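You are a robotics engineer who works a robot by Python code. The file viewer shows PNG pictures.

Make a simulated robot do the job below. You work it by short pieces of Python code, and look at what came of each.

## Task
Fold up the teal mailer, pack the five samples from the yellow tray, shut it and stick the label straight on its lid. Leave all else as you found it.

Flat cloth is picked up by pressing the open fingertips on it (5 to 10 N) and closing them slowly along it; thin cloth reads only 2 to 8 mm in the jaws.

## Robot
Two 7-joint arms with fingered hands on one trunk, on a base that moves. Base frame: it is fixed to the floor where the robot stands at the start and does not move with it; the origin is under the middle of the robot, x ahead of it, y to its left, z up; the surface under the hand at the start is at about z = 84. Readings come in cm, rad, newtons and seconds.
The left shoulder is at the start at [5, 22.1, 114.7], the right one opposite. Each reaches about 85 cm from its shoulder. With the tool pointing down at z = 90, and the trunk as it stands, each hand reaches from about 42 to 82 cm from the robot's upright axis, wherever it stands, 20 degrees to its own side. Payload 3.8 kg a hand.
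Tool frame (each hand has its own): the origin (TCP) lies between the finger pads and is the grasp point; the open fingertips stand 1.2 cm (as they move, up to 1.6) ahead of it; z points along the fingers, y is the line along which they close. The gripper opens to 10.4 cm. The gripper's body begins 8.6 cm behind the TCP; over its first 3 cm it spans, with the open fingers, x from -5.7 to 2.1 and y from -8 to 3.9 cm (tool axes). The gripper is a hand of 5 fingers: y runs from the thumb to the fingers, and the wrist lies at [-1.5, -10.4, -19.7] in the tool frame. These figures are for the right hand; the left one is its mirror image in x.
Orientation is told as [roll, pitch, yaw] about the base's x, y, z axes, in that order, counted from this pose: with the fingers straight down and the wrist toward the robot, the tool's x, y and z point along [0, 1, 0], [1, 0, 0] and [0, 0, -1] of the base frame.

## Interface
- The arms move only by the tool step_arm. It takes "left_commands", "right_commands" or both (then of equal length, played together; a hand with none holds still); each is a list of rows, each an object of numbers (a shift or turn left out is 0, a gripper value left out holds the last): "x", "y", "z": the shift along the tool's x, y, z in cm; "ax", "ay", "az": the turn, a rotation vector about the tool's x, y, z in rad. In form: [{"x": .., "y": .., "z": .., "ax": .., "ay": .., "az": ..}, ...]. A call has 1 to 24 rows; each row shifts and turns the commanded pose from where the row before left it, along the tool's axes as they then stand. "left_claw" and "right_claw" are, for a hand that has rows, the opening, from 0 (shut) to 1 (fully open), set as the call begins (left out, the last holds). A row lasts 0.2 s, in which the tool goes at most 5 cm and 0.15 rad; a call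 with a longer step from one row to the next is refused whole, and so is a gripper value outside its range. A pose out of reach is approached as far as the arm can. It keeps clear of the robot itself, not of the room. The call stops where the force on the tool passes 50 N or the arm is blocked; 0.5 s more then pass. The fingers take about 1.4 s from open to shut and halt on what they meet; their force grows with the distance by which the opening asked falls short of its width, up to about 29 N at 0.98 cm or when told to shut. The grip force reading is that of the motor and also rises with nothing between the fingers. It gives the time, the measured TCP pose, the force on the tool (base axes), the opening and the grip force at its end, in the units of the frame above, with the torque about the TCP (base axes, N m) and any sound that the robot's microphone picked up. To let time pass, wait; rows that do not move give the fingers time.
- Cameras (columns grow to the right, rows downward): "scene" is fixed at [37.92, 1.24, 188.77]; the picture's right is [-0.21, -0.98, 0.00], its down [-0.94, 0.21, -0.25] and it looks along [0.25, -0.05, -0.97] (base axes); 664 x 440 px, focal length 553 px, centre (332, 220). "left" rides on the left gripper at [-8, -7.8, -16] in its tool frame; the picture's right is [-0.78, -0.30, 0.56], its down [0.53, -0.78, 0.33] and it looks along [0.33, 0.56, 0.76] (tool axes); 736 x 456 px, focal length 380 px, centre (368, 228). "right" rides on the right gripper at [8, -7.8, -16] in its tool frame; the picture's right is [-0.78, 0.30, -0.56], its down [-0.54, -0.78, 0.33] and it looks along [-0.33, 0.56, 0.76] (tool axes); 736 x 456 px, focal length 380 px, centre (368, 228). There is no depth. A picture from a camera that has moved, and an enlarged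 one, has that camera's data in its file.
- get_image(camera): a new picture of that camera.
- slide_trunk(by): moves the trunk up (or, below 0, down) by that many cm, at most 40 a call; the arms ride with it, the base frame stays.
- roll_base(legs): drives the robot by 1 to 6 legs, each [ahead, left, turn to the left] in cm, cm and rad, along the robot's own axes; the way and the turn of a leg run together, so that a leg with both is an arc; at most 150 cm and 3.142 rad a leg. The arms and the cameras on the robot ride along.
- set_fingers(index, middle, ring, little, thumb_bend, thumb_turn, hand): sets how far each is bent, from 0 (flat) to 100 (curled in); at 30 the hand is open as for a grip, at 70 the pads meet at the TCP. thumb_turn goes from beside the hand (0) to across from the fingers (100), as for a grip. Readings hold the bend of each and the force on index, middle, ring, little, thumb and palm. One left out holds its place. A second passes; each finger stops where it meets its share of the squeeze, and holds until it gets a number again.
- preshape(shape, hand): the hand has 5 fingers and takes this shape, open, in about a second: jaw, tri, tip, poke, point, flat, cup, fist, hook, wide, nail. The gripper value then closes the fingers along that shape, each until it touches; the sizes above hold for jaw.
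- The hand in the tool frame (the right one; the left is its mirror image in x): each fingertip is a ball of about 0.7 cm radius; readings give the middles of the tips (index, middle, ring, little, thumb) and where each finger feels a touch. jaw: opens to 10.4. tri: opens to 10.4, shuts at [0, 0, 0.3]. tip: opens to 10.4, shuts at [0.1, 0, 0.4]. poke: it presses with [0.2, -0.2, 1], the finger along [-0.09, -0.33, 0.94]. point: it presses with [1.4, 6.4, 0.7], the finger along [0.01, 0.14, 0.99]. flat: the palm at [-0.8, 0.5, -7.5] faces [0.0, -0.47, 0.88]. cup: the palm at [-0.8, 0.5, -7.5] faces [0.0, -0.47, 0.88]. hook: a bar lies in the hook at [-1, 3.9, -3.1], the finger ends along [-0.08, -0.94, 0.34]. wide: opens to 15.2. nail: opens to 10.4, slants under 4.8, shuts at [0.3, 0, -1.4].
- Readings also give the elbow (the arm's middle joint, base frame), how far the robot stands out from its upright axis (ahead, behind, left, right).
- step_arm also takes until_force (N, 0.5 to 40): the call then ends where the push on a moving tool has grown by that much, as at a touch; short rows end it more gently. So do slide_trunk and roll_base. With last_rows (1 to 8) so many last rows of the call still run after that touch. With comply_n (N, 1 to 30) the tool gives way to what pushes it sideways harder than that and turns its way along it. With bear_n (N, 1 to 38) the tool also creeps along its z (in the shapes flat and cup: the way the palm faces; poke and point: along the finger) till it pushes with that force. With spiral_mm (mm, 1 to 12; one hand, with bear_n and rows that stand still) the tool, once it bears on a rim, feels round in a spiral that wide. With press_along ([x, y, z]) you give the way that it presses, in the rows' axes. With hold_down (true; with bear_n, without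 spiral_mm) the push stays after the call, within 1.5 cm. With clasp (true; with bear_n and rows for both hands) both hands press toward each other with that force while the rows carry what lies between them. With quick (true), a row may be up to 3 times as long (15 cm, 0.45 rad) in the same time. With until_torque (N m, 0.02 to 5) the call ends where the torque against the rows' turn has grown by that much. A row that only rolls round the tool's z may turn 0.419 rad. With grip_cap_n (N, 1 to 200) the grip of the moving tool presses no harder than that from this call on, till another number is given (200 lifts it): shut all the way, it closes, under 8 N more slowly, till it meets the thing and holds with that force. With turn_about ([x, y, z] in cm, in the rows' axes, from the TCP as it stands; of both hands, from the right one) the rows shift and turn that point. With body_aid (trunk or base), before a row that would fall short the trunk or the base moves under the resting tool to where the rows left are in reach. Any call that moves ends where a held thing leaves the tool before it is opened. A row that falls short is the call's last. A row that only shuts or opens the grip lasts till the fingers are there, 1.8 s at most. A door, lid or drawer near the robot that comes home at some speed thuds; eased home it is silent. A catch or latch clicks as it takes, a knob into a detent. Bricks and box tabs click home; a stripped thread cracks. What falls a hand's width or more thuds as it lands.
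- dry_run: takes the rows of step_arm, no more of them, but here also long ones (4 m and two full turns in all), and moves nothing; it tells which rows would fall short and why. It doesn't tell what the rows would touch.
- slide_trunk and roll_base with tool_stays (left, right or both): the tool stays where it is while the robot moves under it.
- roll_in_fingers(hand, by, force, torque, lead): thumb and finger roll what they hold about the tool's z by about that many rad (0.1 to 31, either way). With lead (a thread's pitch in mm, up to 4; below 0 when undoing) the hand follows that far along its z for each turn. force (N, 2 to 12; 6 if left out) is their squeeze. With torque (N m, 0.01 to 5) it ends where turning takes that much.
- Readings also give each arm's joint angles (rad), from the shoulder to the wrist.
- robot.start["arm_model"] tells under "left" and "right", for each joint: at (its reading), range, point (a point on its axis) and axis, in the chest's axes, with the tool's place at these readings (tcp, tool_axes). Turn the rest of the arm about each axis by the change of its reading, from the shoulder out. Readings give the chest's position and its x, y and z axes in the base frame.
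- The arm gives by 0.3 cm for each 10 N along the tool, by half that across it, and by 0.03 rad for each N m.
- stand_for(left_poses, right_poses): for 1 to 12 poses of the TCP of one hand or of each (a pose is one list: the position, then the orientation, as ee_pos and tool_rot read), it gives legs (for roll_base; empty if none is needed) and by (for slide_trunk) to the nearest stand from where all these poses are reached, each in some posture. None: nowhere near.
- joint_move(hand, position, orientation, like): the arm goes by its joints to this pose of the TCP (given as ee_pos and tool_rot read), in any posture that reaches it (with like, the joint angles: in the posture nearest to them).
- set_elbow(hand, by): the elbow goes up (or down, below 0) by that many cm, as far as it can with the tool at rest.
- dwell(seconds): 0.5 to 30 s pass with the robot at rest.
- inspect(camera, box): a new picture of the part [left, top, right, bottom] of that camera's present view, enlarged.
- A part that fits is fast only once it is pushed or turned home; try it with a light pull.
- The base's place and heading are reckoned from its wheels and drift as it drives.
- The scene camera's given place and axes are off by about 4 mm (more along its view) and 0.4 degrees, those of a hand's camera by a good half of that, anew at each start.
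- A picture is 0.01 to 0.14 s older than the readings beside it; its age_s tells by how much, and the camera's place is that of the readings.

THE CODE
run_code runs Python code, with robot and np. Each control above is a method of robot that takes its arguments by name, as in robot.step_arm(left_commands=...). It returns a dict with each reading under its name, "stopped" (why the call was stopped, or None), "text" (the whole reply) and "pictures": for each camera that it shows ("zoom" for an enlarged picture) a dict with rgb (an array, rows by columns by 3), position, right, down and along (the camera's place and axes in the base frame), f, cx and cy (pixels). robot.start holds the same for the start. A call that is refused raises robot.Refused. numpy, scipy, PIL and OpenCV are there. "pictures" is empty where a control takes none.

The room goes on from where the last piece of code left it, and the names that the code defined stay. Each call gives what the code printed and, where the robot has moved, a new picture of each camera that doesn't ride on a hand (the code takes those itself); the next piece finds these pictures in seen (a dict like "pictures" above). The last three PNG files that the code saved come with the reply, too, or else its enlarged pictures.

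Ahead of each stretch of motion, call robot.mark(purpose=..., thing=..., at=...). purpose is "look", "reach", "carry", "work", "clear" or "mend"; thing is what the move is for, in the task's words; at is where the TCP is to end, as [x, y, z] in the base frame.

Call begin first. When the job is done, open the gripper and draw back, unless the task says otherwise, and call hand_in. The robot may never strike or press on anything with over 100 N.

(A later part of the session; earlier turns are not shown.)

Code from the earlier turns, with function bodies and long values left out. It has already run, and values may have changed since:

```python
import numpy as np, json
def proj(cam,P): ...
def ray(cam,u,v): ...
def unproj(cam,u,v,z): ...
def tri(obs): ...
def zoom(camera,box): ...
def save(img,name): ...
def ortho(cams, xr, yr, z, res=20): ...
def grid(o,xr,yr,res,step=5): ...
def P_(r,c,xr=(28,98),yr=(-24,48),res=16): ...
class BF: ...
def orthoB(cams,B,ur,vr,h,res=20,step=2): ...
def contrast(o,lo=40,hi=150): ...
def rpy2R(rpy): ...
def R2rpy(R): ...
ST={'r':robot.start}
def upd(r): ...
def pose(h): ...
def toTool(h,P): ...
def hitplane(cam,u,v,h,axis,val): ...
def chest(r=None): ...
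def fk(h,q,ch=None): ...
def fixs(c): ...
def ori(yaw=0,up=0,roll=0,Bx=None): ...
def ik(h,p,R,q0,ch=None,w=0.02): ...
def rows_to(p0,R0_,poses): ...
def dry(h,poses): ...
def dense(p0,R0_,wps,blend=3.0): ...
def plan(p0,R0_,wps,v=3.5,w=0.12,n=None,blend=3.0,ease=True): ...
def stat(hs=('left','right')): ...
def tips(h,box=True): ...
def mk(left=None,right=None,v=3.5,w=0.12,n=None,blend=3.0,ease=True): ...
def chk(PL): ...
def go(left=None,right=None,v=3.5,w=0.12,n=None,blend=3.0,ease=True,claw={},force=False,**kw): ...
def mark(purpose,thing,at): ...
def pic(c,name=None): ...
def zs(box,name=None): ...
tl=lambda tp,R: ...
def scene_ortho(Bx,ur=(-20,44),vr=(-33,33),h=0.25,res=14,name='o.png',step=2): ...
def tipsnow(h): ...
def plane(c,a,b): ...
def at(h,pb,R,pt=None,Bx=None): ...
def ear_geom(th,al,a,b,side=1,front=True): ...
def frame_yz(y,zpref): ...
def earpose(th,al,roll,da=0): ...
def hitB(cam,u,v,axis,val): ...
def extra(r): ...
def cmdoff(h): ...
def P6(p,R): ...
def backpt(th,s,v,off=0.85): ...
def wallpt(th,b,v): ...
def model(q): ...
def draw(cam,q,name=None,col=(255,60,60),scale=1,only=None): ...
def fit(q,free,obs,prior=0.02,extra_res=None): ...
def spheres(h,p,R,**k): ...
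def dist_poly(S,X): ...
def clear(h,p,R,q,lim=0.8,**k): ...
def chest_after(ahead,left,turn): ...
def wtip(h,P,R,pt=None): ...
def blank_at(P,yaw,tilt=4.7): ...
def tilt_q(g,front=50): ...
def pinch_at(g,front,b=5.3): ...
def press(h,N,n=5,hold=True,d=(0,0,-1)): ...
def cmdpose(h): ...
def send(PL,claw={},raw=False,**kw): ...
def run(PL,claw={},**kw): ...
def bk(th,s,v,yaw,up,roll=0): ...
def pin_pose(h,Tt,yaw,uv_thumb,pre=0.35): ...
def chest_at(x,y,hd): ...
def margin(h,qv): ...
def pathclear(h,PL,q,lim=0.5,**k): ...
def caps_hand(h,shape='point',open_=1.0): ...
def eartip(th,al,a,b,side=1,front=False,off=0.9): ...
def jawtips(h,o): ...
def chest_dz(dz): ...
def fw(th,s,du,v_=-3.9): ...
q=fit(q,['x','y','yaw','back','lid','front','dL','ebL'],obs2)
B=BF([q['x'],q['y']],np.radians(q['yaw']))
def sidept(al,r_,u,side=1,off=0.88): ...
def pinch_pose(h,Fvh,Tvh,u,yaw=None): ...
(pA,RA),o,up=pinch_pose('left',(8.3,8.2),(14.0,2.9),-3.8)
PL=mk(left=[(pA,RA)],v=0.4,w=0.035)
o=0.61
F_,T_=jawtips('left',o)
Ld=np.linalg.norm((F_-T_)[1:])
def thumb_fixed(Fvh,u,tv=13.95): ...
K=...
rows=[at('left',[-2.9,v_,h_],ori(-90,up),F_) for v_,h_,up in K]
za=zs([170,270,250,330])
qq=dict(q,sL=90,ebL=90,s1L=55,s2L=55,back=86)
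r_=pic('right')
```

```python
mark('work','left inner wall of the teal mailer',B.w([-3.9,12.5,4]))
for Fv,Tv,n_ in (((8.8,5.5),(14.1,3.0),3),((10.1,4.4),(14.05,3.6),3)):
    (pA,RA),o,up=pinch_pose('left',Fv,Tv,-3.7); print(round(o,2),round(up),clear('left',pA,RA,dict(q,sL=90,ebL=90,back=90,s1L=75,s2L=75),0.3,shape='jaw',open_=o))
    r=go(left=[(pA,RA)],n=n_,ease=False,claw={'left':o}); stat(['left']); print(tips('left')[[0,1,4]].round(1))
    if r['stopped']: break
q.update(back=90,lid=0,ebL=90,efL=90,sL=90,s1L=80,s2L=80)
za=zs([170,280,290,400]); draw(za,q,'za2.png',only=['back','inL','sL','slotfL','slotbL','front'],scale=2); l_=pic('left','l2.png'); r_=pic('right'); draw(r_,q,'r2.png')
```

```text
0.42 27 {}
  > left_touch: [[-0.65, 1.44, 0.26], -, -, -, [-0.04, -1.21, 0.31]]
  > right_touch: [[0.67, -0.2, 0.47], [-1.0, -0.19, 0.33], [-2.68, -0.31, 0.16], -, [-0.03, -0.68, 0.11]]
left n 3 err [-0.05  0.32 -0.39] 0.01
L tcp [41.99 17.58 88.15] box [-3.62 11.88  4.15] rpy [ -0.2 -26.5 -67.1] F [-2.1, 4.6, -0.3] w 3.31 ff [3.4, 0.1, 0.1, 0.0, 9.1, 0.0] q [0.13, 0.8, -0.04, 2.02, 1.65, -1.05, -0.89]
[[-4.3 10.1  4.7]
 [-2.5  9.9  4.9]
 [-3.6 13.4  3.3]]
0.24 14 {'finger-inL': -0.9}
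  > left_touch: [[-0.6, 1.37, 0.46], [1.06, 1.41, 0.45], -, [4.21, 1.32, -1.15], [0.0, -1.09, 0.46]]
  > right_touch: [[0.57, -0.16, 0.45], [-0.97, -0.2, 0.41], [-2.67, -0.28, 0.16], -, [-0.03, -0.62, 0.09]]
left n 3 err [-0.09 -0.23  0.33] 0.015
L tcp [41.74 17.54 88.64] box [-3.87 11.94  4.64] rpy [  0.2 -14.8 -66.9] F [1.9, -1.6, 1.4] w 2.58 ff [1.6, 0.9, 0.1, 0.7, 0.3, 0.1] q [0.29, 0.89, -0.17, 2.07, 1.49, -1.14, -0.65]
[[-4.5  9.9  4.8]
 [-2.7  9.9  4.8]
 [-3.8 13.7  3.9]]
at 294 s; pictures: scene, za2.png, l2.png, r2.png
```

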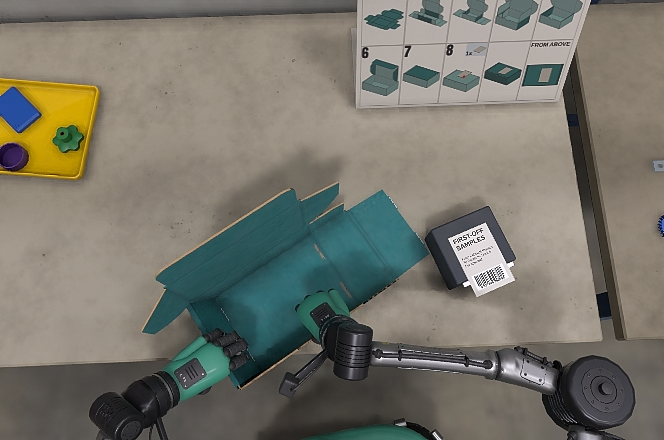

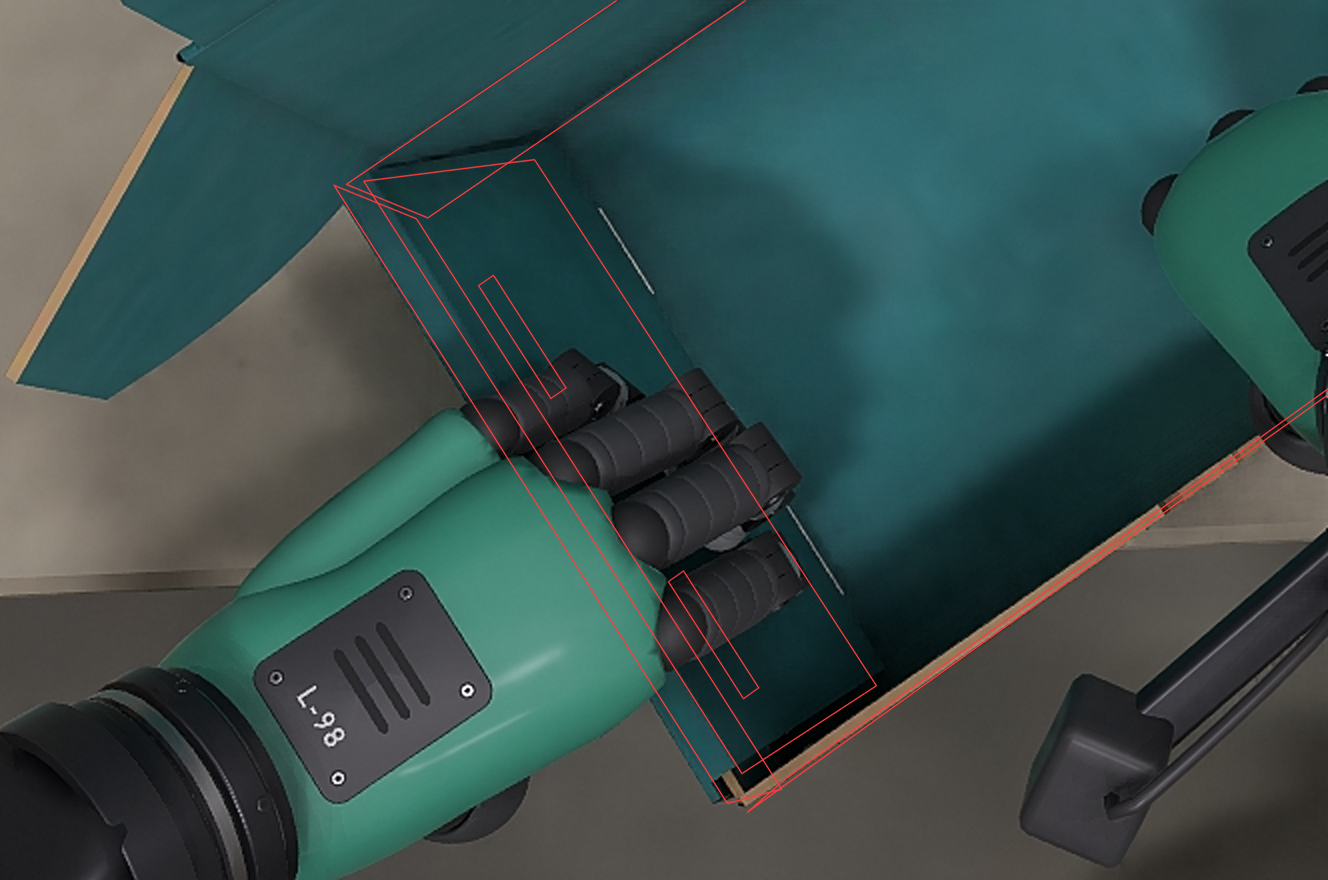

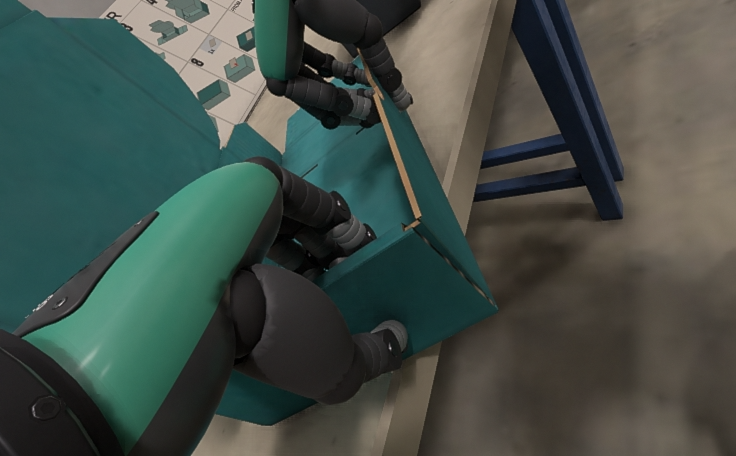

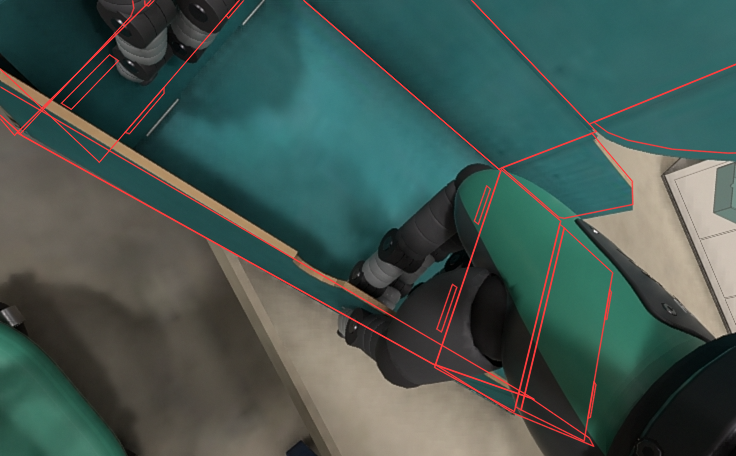

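```python
pA,RA=B.w([-3.8,12.4,4.1]),ori(-90,3)
PL=mk(left=[(pA,RA)],n=3,ease=False); PL['left']+=[(pA,RA)]*4
r=run(PL,claw={'left':0.0}); stat(); print(tips('left').round(1)); print([l for l in r['text'].split('\n') if 'sound' in l or 'click' in l or 'heard' in l])
q.update(s1L=90,s2L=90)
za=zs([170,280,290,400]); draw(za,q,'za2.png',only=['back','inL','sL','slotfL','slotbL','front'],scale=2); l_=pic('left','l2.png'); zr=zoom('right',[0,0,300,186]); save(zr['rgb'],'r2.png')
```

```text
> left_mean force: [1.06, -6.13, 8.69]
  > left_touch: [[-0.42, 1.34, 0.45], [1.08, 1.33, 0.37], [2.7, 1.29, 0.11], [4.29, 0.87, -1.03], [-0.03, -0.97, 0.3]]
  > right_mean force: [2.03, 1.21, 18.33]
  > right_touch: [[0.56, -0.24, 0.52], [-1.05, -0.29, 0.38], [-2.71, -0.31, 0.11], -, [0.03, -0.62, 0.11]]
left n 7 err [ 0.11 -0.26  0.39] 0.015
L tcp [41.73 17.73 88.49] box [-3.81 12.12  4.49] rpy [  0.2  -3.5 -67.8] F [1.9, -6.3, 9.3] w 1.9 ff [18.5, 9.3, 2.5, 1.2, 21.7, 0.0] q [0.49, 0.89, -0.33, 2.05, 1.37, -1.3, -0.51]
R tcp [43.99  1.21 88.33] box [-8.15 -3.98  4.33] rpy [ 0.1 11.7 22.2] F [2.5, 1.6, 17.7] w 0.0 ff [22.5, 6.6, 4.8, 0.1, 30.6, 0.0] q [1.46, 0.52, -1.44, 1.84, 1.02, -1.35, 0.9]
[[-4.3 10.4  4.4]
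 [-2.8 10.4  4.5]
 [-1.1 10.4  4.6]
 [ 0.4 10.7  5.8]
 [-3.8 13.3  4.2]]
[]
at 295 s; pictures: scene, za2.png, l2.png, r2.png
```

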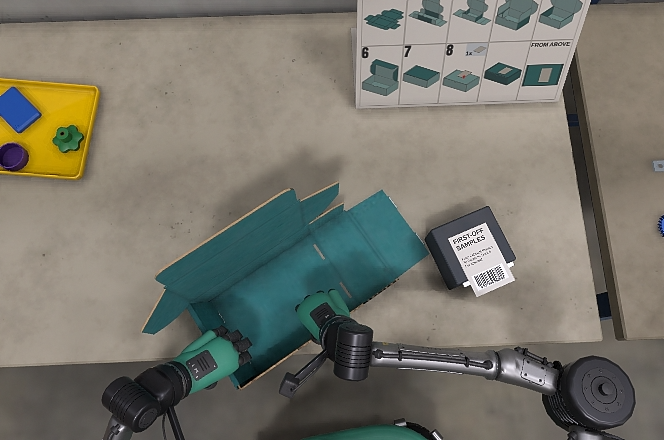

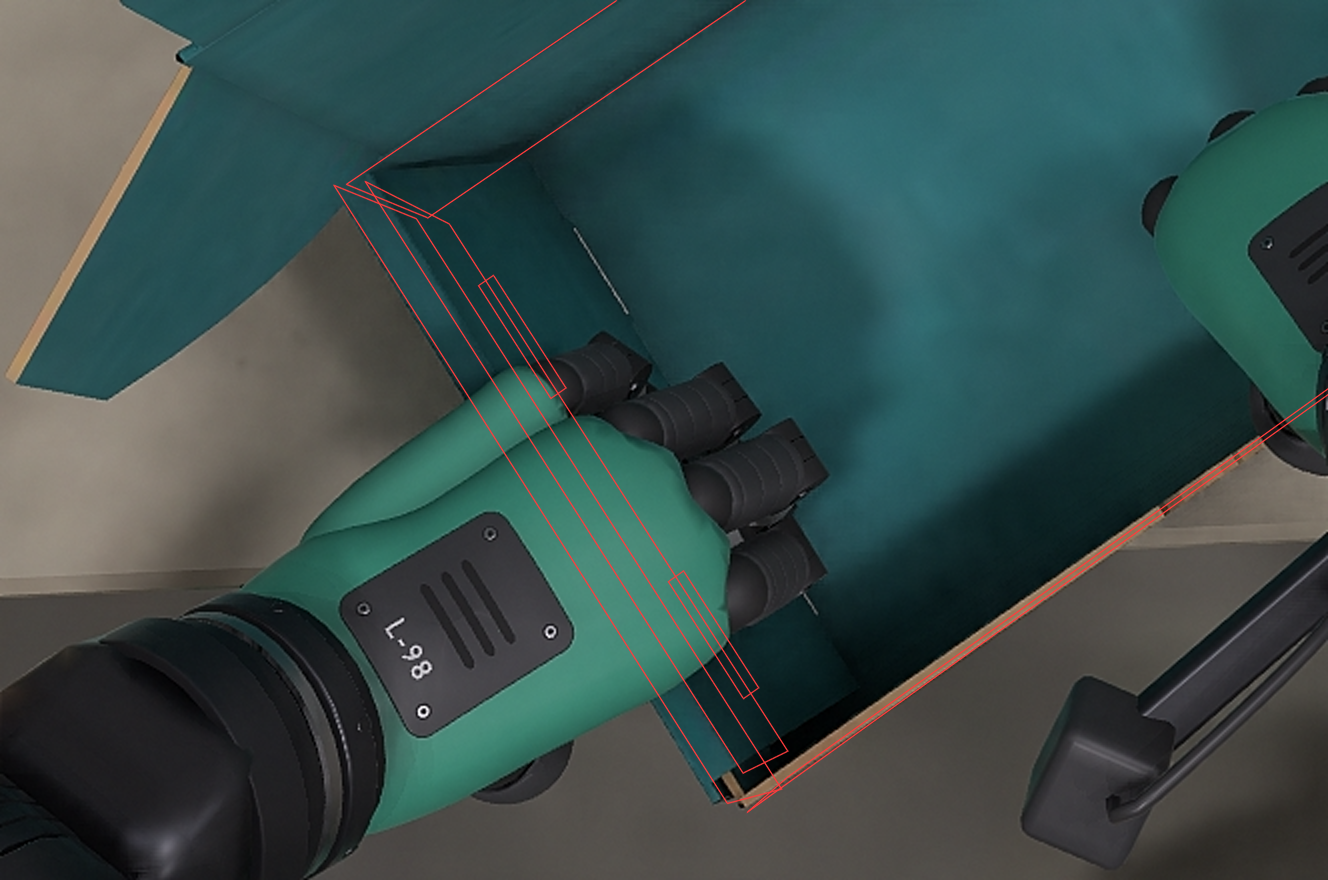

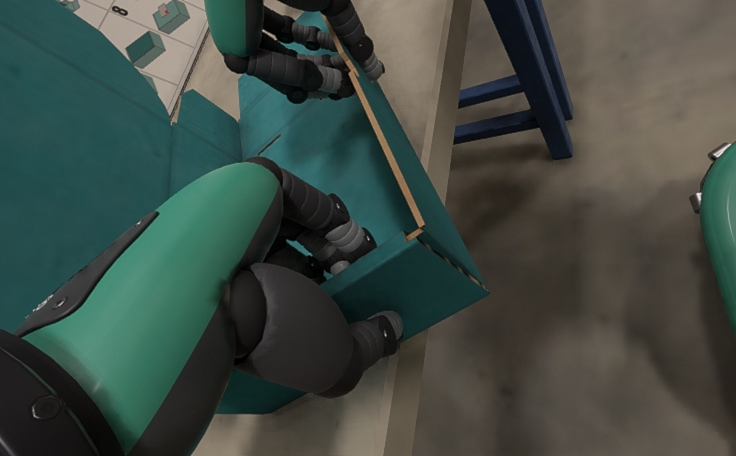

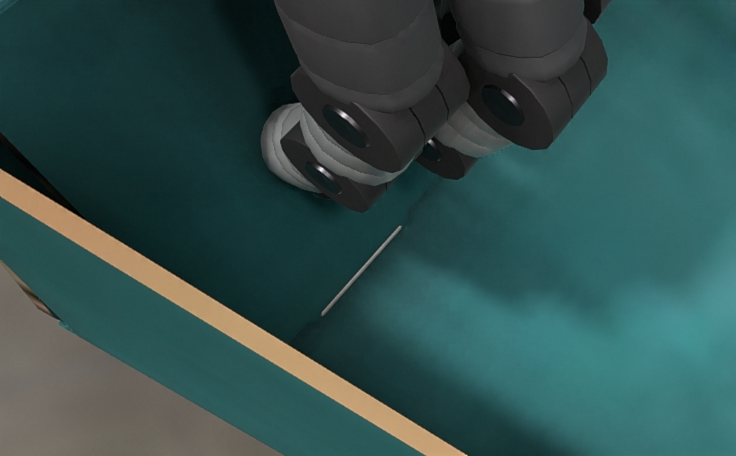

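```python
pA,RA=B.w([-3.8,12.3,4.75]),ori(-90,14)
PL=mk(left=[(pA,RA)],n=4,ease=False); PL['left']+=[(pA,RA)]*3
r=run(PL); stat(); print(tips('left').round(1)); print([k for k in r if k not in ST['r'] or 'sound' in k or 'hear' in k])
za=zs([170,280,290,400]); draw(za,q,'za2.png',only=['back','inL','sL','slotfL','slotbL','front'],scale=2); l_=pic('left','l2.png'); zr=zoom('right',[0,0,300,186]); save(zr['rgb'],'r2.png')
```

```text
> left_mean force: [1.23, -7.07, -2.81]
  > left_touch: [[-0.6, 1.25, 0.4], [1.14, 1.29, 0.38], [2.64, 1.27, 0.02], [4.28, 1.26, -1.21], [-0.05, -0.78, 0.18]]
  > right_mean force: [0.96, 2.48, 17.48]
  > right_touch: [[0.66, -0.21, 0.51], [-1.03, -0.2, 0.45], [-2.68, -0.29, 0.13], -, [0.08, -0.61, 0.08]]
left n 7 err [-0.22 -0.01 -0.2 ] 0.018
L tcp [41.44 17.89 88.55] box [-4.01 12.38  4.55] rpy [ -0.2 -13.  -67.3] F [1.2, -7.1, -2.5] w 1.82 ff [13.2, 7.1, 3.7, 4.6, 22.7, 0.0] q [0.31, 0.91, -0.18, 2.06, 1.5, -1.16, -0.64]
R tcp [43.97  1.26 88.34] box [-8.15 -3.93  4.34] rpy [ 0.2 12.  22.3] F [1.6, 3.0, 17.4] w 0.0 ff [22.1, 6.5, 5.0, 0.1, 30.6, 0.1] q [1.46, 0.52, -1.44, 1.85, 1.02, -1.35, 0.9]
[[-4.5 10.5  4.5]
 [-2.9 10.5  4.7]
 [-1.3 10.7  5. ]
 [ 0.3 11.   6. ]
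 [-4.  13.5  4.2]]
[]
at 297 s; pictures: scene, za2.png, l2.png, r2.png
```

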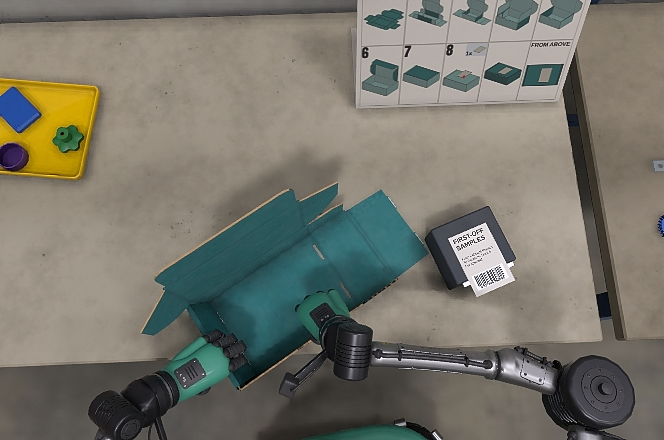

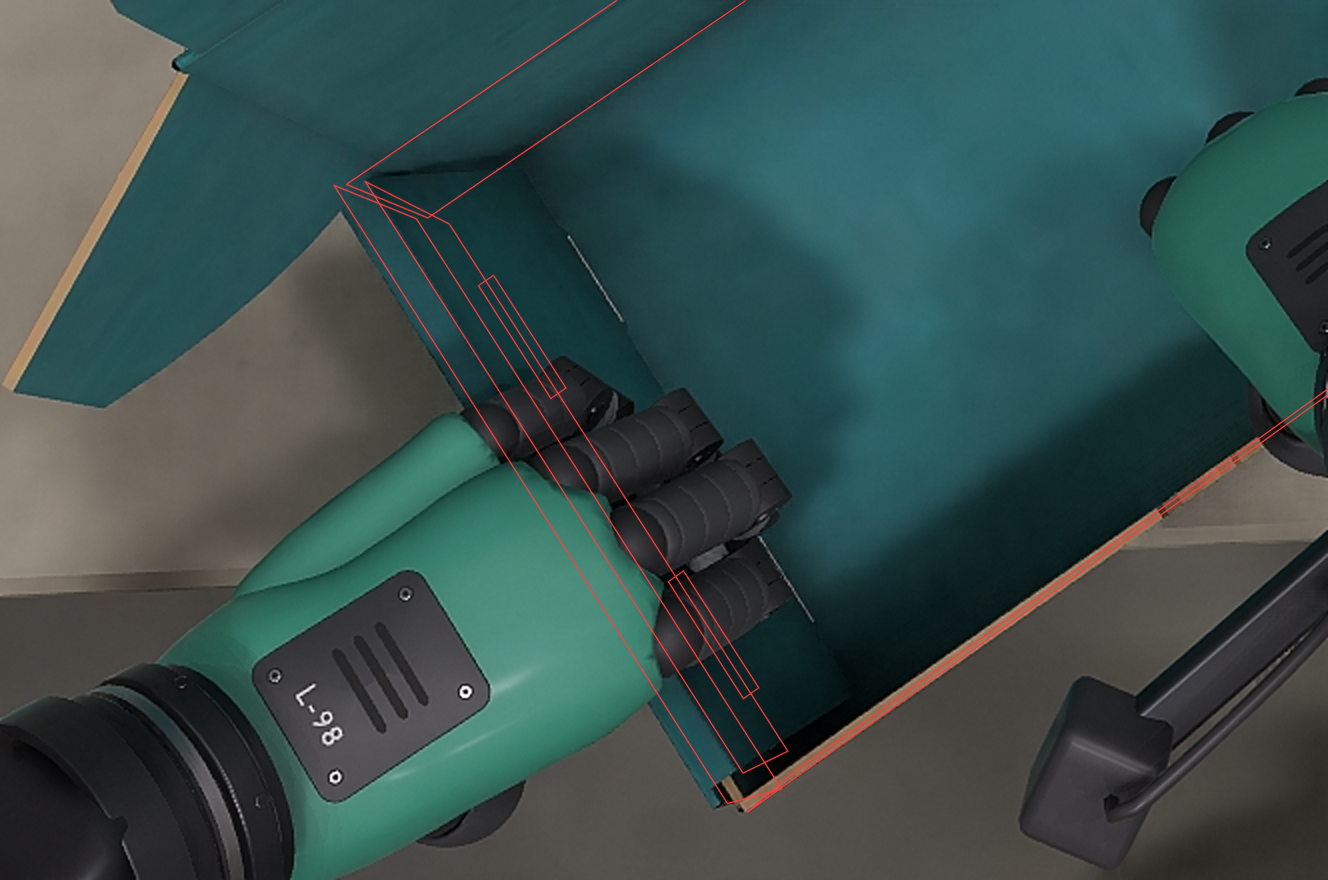

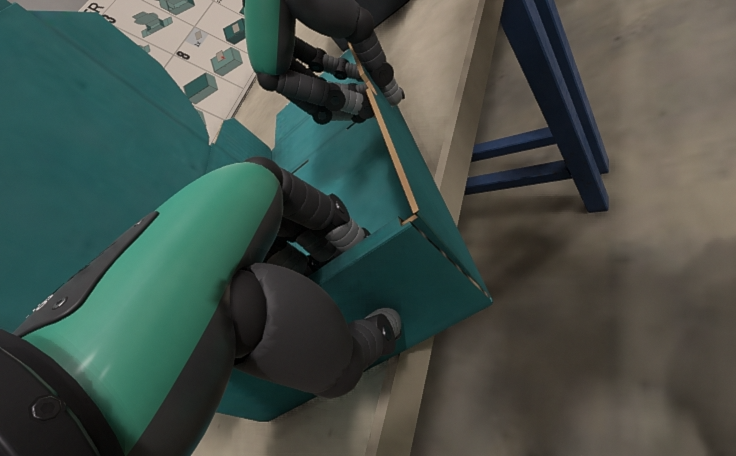

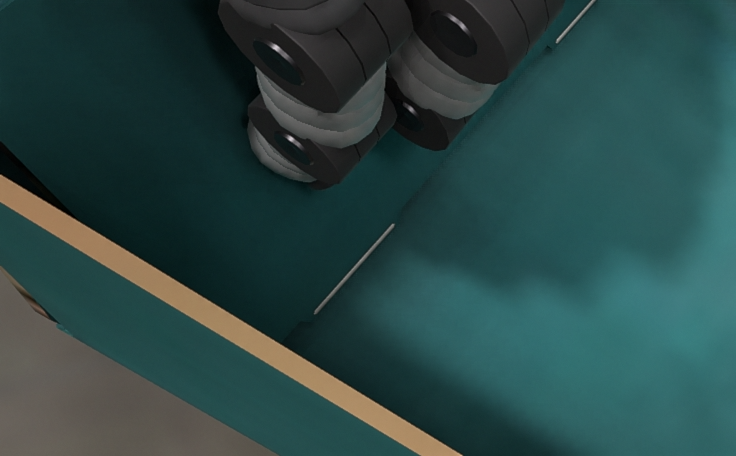

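```python
mark('mend','left inner wall of the teal mailer',B.w([-3.4,12.4,2.3]))
pA,RA=B.w([-3.4,11.6,2.3]),ori(-90,-5)
print(clear('left',pA,RA,dict(q,s1L=85,s2L=75),0.3,shape='jaw',open_=0.32))
p0,R0_=pose('left')
PL=mk(left=[(pA,RA)],n=4,ease=False); PL['left']=[(p0,R0_)]+PL['left']
r=run(PL,claw={'left':0.32}); stat(['left']); print(tips('left').round(1))
zr=zoom('right',[0,0,300,186]); save(zr['rgb'],'r1.png')
pA,RA=B.w([-3.4,12.4,2.4]),ori(-90,-5)
PL=mk(left=[(pA,RA)],n=3,ease=False); PL['left']+=[(pA,RA)]*4
r=send(PL,claw={'left':0.0}); stat(); print(tips('left').round(1))
za=zs([170,280,290,400]); draw(za,q,'za2.png',only=['back','inL','sL','slotfL','slotbL','front'],scale=2); zr=zoom('right',[0,0,300,186]); save(zr['rgb'],'r2.png')
```

```text
{'thumb-efL': -0.0, 'thumb-sL': -0.3, 'thumb-spL': -0.3, 'finger-inL': -0.4}
  > left_touch: [[-0.66, 1.87, 0.57], -, -, -, -]
  > right_touch: [[0.61, -0.23, 0.45], [-0.97, -0.22, 0.38], [-2.69, -0.29, 0.12], -, [-0.06, -0.6, 0.14]]
left n 5 err [ 0.17 -0.   -0.1 ] 0.009
L tcp [42.47 17.41 86.2 ] box [-3.25 11.53  2.2 ] rpy [  0.2   4.5 -67. ] F [1.0, -1.3, 1.4] w 3.37 ff [1.2, 0.1, 0.1, 0.0, 0.0, 0.1] q [0.61, 0.83, -0.48, 1.99, 1.24, -1.4, -0.45]
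[[-3.9  9.2  1.6]
 [-2.1  9.1  1.6]
 [-0.6  9.1  1.9]
 [ 1.1  8.8  3.3]
 [-3.2 14.1  2.1]]
  > left_mean force: [-0.79, 5.19, -2.54]
  > left_touch: [[-0.52, 0.81, 0.26], [1.07, 0.81, 0.27], [2.74, 0.82, -0.1], -, [0.03, -0.13, -0.01]]
  > right_mean force: [0.5, -1.13, 19.03]
  > right_touch: [[0.58, -0.19, 0.49], [-1.02, -0.26, 0.35], [-2.81, -0.25, 0.1], -, [-0.02, -0.57, 0.05]]
left n 7 err [ 0.05  0.28 -0.16] 0.009
L tcp [42.04 18.43 86.24] box [-3.25 12.64  2.24] rpy [  0.1   5.5 -67.3] F [-0.8, 5.5, -2.4] w 1.32 ff [9.2, 6.2, 0.9, 0.1, 22.1, 0.1] q [0.59, 0.86, -0.46, 2.0, 1.26, -1.4, -0.45]
R tcp [44.06  1.19 88.31] box [-8.1  -4.03  4.31] rpy [ 0.1 12.1 22.1] F [-0.2, -0.7, 19.0] w 0.0 ff [21.6, 5.5, 4.2, 0.0, 30.1, 0.0] q [1.46, 0.52, -1.44, 1.84, 1.03, -1.35, 0.9]
[[-3.8 11.5  1.9]
 [-2.2 11.4  1.8]
 [-0.6 11.3  2.3]
 [ 1.1 11.3  3.3]
 [-3.3 13.4  2.3]]
at 302 s; pictures: scene, r1.png, za2.png, r2.png
```

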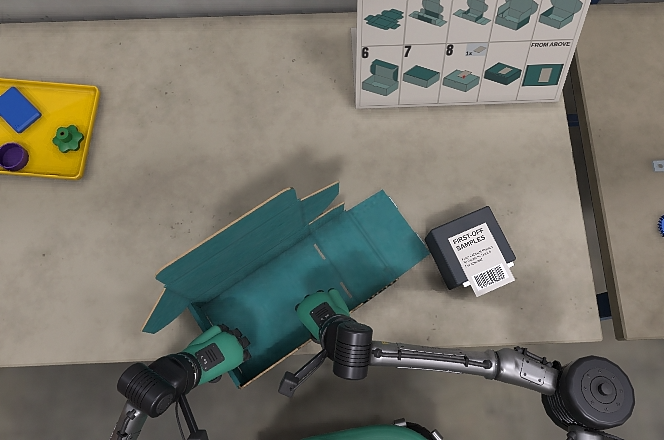

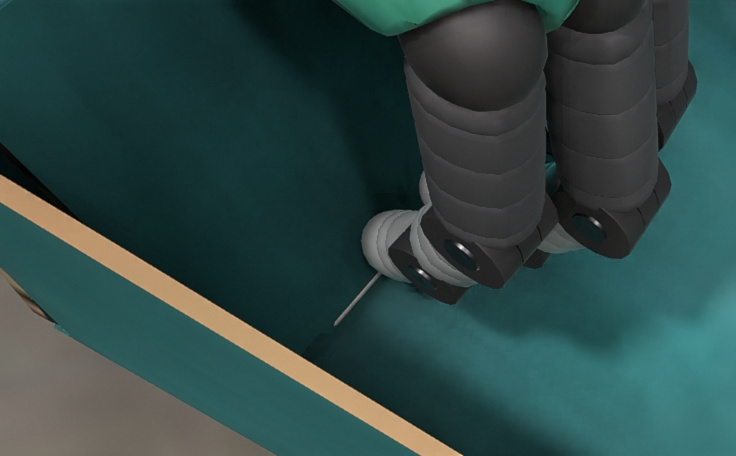

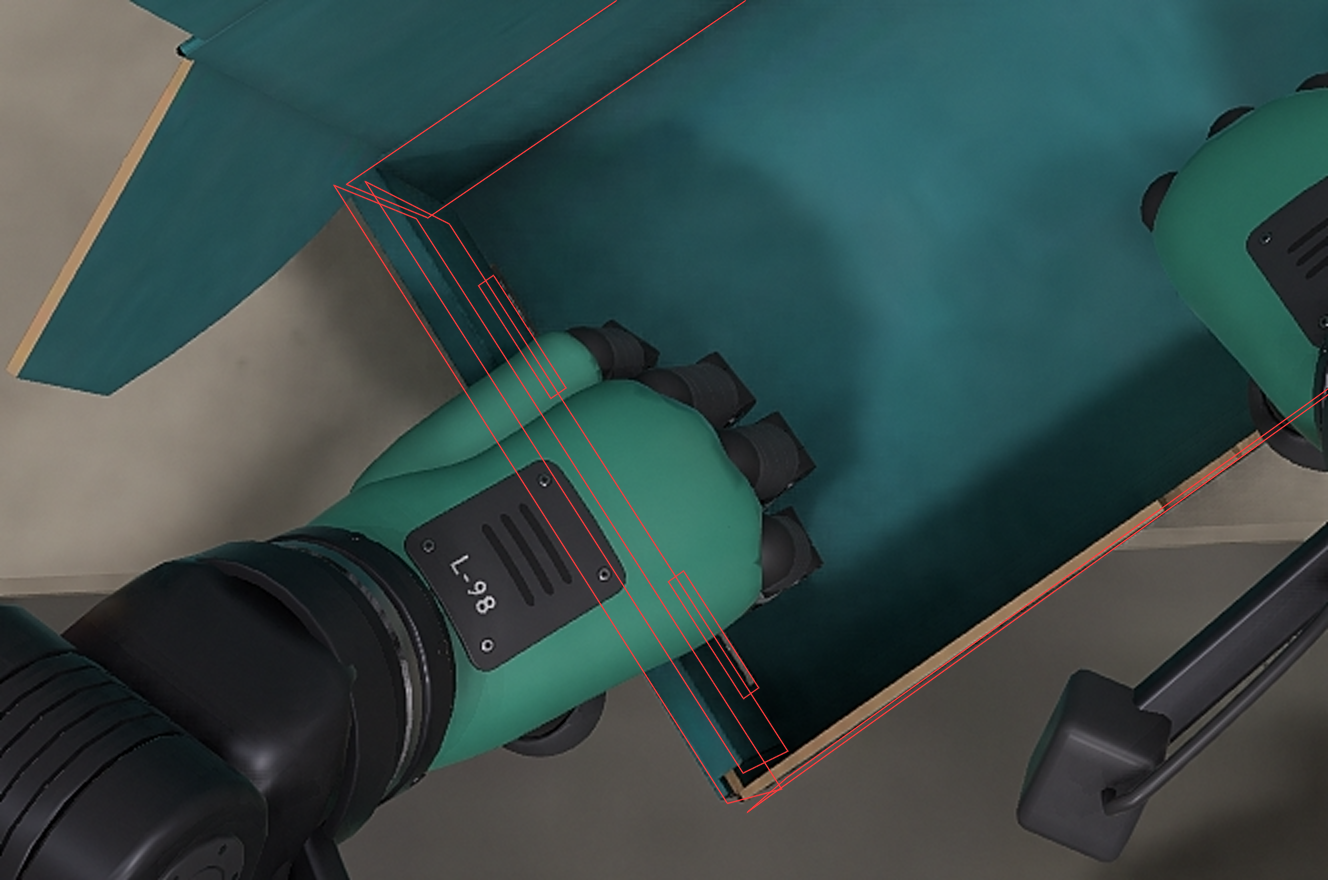

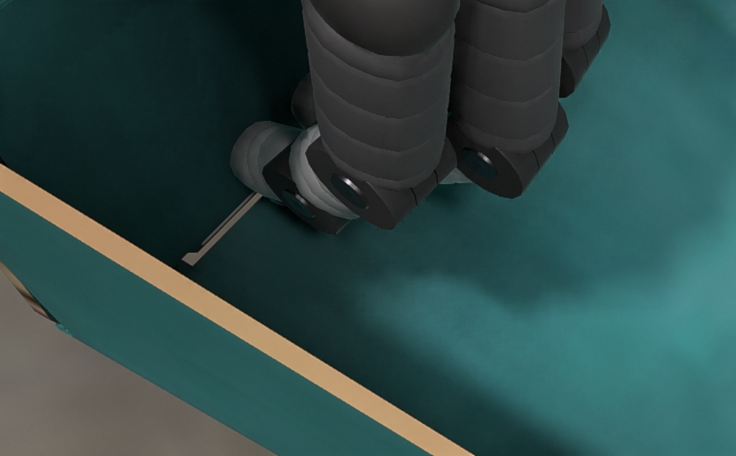

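```python
print([l for l in r['text'].split('\n') if not l.startswith(('left','right'))])
p,R=pose('left'); p1,R1=B.w([-3.25,12.45,2.2]),ori(-90,-10)
mark('work','tabs of the left inner wall',p1)
PL=mk(left=[(p1,R1)],n=3,ease=False); PL['left']+=[(p1,R1)]*4
r=send(PL,bear_n=20,press_along=[float(x) for x in R.T@[0,0,-1.]]); stat(); print(tips('left').round(1)); print([l for l in r['text'].split('\n') if not l.startswith(('left','right'))])
za=zs([180,290,260,350],'za.png'); zr=zoom('right',[30,40,170,127]); save(zr['rgb'],'r2.png')
```

```text
['clock: 302.1', 'trunk travel left (down, up): [-22.4, 23.2]', 'robot x, y, heading: [-3.5, 2.14, -0.039]', 'stands out: [54.1, 36.4, 51.5, 40.4]', 'chest position: [-2.38, 2.47, 115.21]', 'chest axes: [[0.9894, -0.0379, -0.1403], [0.0382, 0.9993, -0.0008], [0.1402, -0.0046, 0.9901]]']
  > left_mean force: [-3.69, 10.36, 20.23]
  > left_touch: [[-0.65, 0.63, 0.18], [1.15, 0.78, 0.31], [2.67, 0.61, -0.18], -, [0.02, -0.32, 0.1]]
  > right_mean force: [3.75, -1.55, 17.88]
  > right_touch: [[0.62, -0.22, 0.53], [-0.95, -0.19, 0.41], [-2.7, -0.32, 0.14], -, [0.08, -0.64, 0.13]]
left n 7 err [-0.04 -0.04 -0.06] 0.007
L tcp [42.07 18.21 86.14] box [-3.31 12.43  2.14] rpy [  0.1   9.6 -67.2] F [-2.9, 11.4, 19.7] w 1.28 ff [10.6, 6.9, 0.7, 0.0, 29.3, 0.0] q [0.66, 0.82, -0.52, 1.98, 1.21, -1.48, -0.42]
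R tcp [43.99  1.16 88.32] box [-8.17 -4.03  4.32] rpy [ 0.1 11.9 22.1] F [3.0, -1.1, 17.3] w 0.0 ff [22.8, 6.5, 4.5, 0.0, 29.8, 0.0] q [1.46, 0.52, -1.44, 1.84, 1.02, -1.35, 0.9]
[[-3.9 11.5  1.8]
 [-2.2 11.4  1.7]
 [-0.6 11.2  2.1]
 [ 0.9 10.9  3.1]
 [-3.3 13.2  2.2]]
['clock: 303.7', 'trunk travel left (down, up): [-22.4, 23.2]', 'robot x, y, heading: [-3.5, 2.14, -0.039]', 'stands out: [54.0, 36.4, 50.6, 40.4]', 'chest position: [-2.55, 2.49, 115.05]', 'chest axes: [[0.9897, -0.0379, -0.1384], [0.0382, 0.9993, -0.0006], [0.1383, -0.0047, 0.9904]]']
at 304 s; pictures: scene, za.png, r2.png
```

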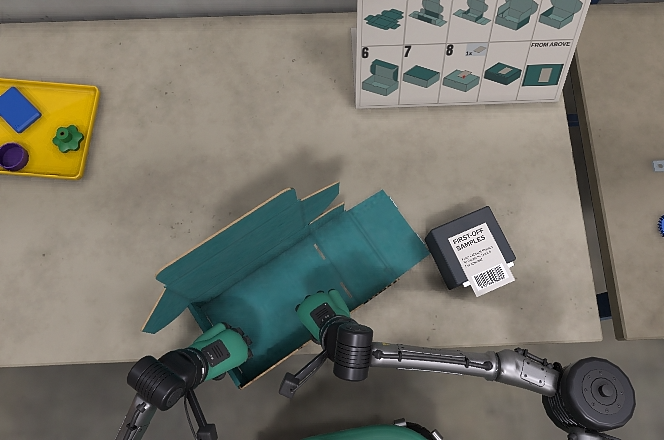

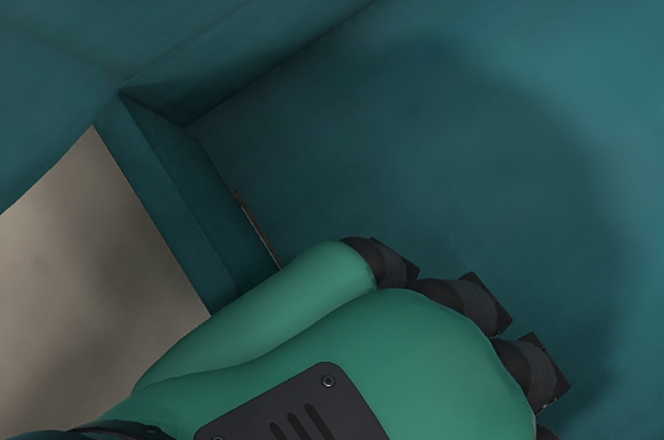

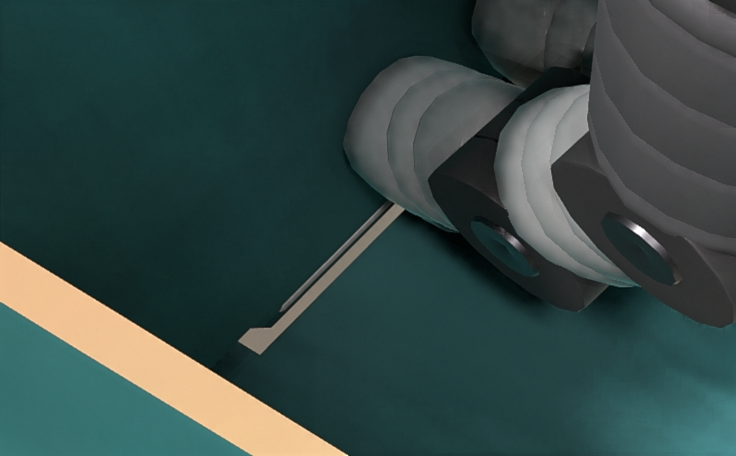

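```python
p,R=pose('left'); p1,R1=B.w([-3.3,12.35,2.14]),ori(-90,1,-14)
print(B.b(p1+R1@[5,0.3,-7.6]).round(1),clear('left',p1,R1,q,0.3,shape='jaw',open_=0.08))
PL=mk(left=[(p1,R1)],n=6,ease=False); PL['left']+=[(p1,R1)]*2
r=run(PL,bear_n=20,press_along=[float(x) for x in R.T@[0,0,-1.]]); stat(); print(tips('left').round(1)); print([l for l in r['text'].split('\n') if not l.startswith(('left','right','chest','trunk','stands','robot'))])
za=zs([180,290,260,350],'za.png'); zr=zoom('right',[30,40,170,127]); save(zr['rgb'],'r2.png'); l_=pic('left','l2.png')
```

```text
[ 3.4 12.2  8.3] {'thumb-efL': -0.2, 'palm-ebL': -0.2, 'thumb-sL': -0.4, 'palm-sL': -0.6, 'finger-spL': 0.3, 'palm-spL': -1.0, 'thumb-inL': 0.2, 'finger-inL': 0.1, 'palm-inL': -1.0}
  > left_mean force: [-3.45, 11.3, 17.72]
  > left_touch: [[-0.59, 0.6, 0.14], [1.08, 0.62, 0.23], [2.76, 0.67, -0.16], -, [0.08, -0.28, 0.1]]
  > right_mean force: [2.55, -1.55, 17.35]
  > right_touch: [[0.62, -0.17, 0.49], [-1.0, -0.21, 0.3], [-2.71, -0.24, 0.09], -, [0.04, -0.6, 0.11]]
left n 8 err [ 0.1   0.19 -0.21] 0.011
L tcp [42.2  18.33 85.93] box [-3.14 12.49  1.93] rpy [-13.5  -0.7 -67.2] F [-3.4, 11.3, 18.5] w 1.29 ff [8.4, 7.3, 1.0, 0.0, 29.9, 2.2] q [0.59, 0.8, -0.4, 1.81, 1.48, -1.44, -0.53]
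R tcp [43.99  1.16 88.33] box [-8.17 -4.03  4.33] rpy [ 0.1 11.9 22. ] F [2.6, -2.5, 17.4] w 0.0 ff [22.6, 6.5, 4.4, 0.0, 30.1, 0.0] q [1.46, 0.52, -1.44, 1.84, 1.02, -1.35, 0.9]
[[-3.8 11.4  1.8]
 [-2.1 11.4  1.4]
 [-0.5 11.3  1.4]
 [ 1.2 11.1  2.2]
 [-3.1 13.2  1.8]]
['clock: 305.5']
at 306 s; pictures: scene, za.png, r2.png, l2.png
```

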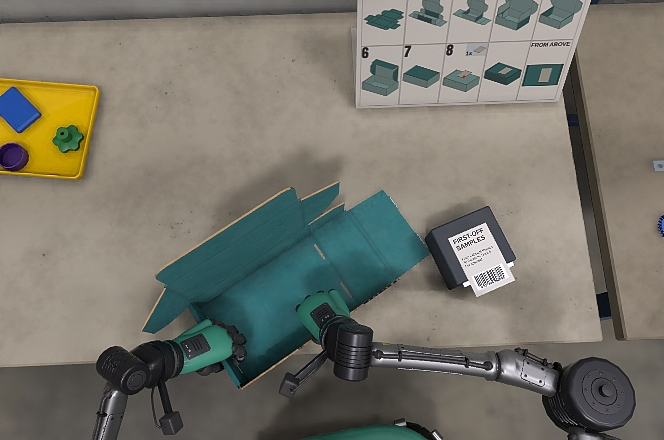

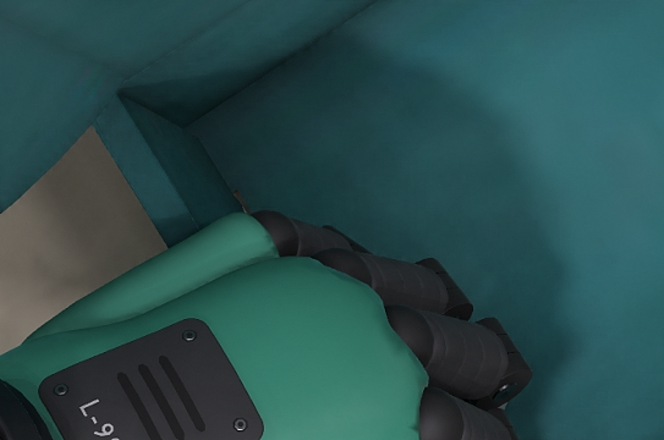

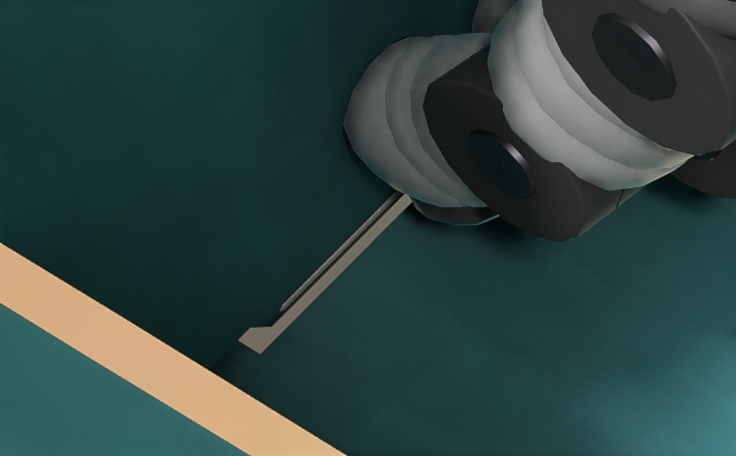

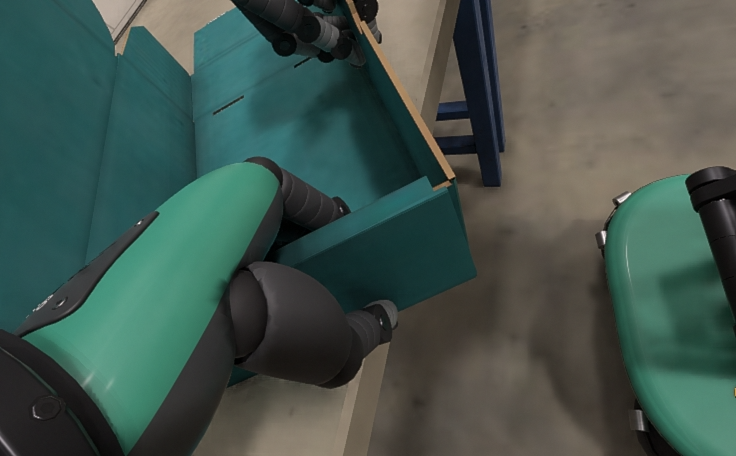

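```python
p,R=pose('left'); p1,R1=B.w([-3.1,12.62,B.b(p)[2]]),ori(-90,1,-22)
PL=mk(left=[(p1,R1)],n=5,ease=False); PL['left']+=[(p1,R1)]*2
r=run(PL,bear_n=22,press_along=[float(x) for x in R.T@[0,0,-1.]]); stat(); print(tips('left').round(1)); print([l for l in r['text'].split('\n') if not l.startswith(('left','right','chest','trunk','stands','robot'))])
za=zs([180,290,260,350],'za.png'); zr=zoom('right',[30,40,170,127]); save(zr['rgb'],'r2.png'); l_=pic('left','l2.png')
```

```text
> left_mean force: [-7.84, 4.87, 24.63]
  > left_touch: [[-0.55, 0.49, 0.19], [1.11, 0.47, 0.15], [2.68, 0.46, -0.13], -, [-0.02, -0.36, 0.12]]
  > right_mean force: [5.48, 0.33, 16.6]
  > right_touch: [[0.55, -0.14, 0.47], [-0.99, -0.1, 0.49], [-2.72, -0.31, 0.11], -, [0.06, -0.62, 0.08]]
  > heard: click, click
left n 7 err [-0.08 -0.12  0.24] 0.07
L tcp [42.1  18.35 86.17] box [-3.22 12.54  2.17] rpy [-18.2  -1.1 -68.2] F [-8.5, 4.5, 23.2] w 1.15 ff [7.4, 4.6, 0.7, 0.0, 27.3, 25.0] q [0.63, 0.77, -0.42, 1.73, 1.54, -1.5, -0.55]
R tcp [43.96  1.1  88.28] box [-8.22 -4.07  4.28] rpy [ 0.1 11.6 22.1] F [5.3, 0.0, 17.0] w 0.0 ff [23.6, 7.6, 5.0, 0.1, 29.8, 0.0] q [1.46, 0.52, -1.44, 1.84, 1.02, -1.35, 0.9]
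[[-3.8 11.6  2.2]
 [-2.3 11.5  1.6]
 [-0.7 11.4  1.5]
 [ 1.2 11.1  2. ]
 [-3.2 13.3  2.1]]
['clock: 307.1', 'heard: click, click']
at 307 s; pictures: scene, za.png, r2.png, l2.png
```

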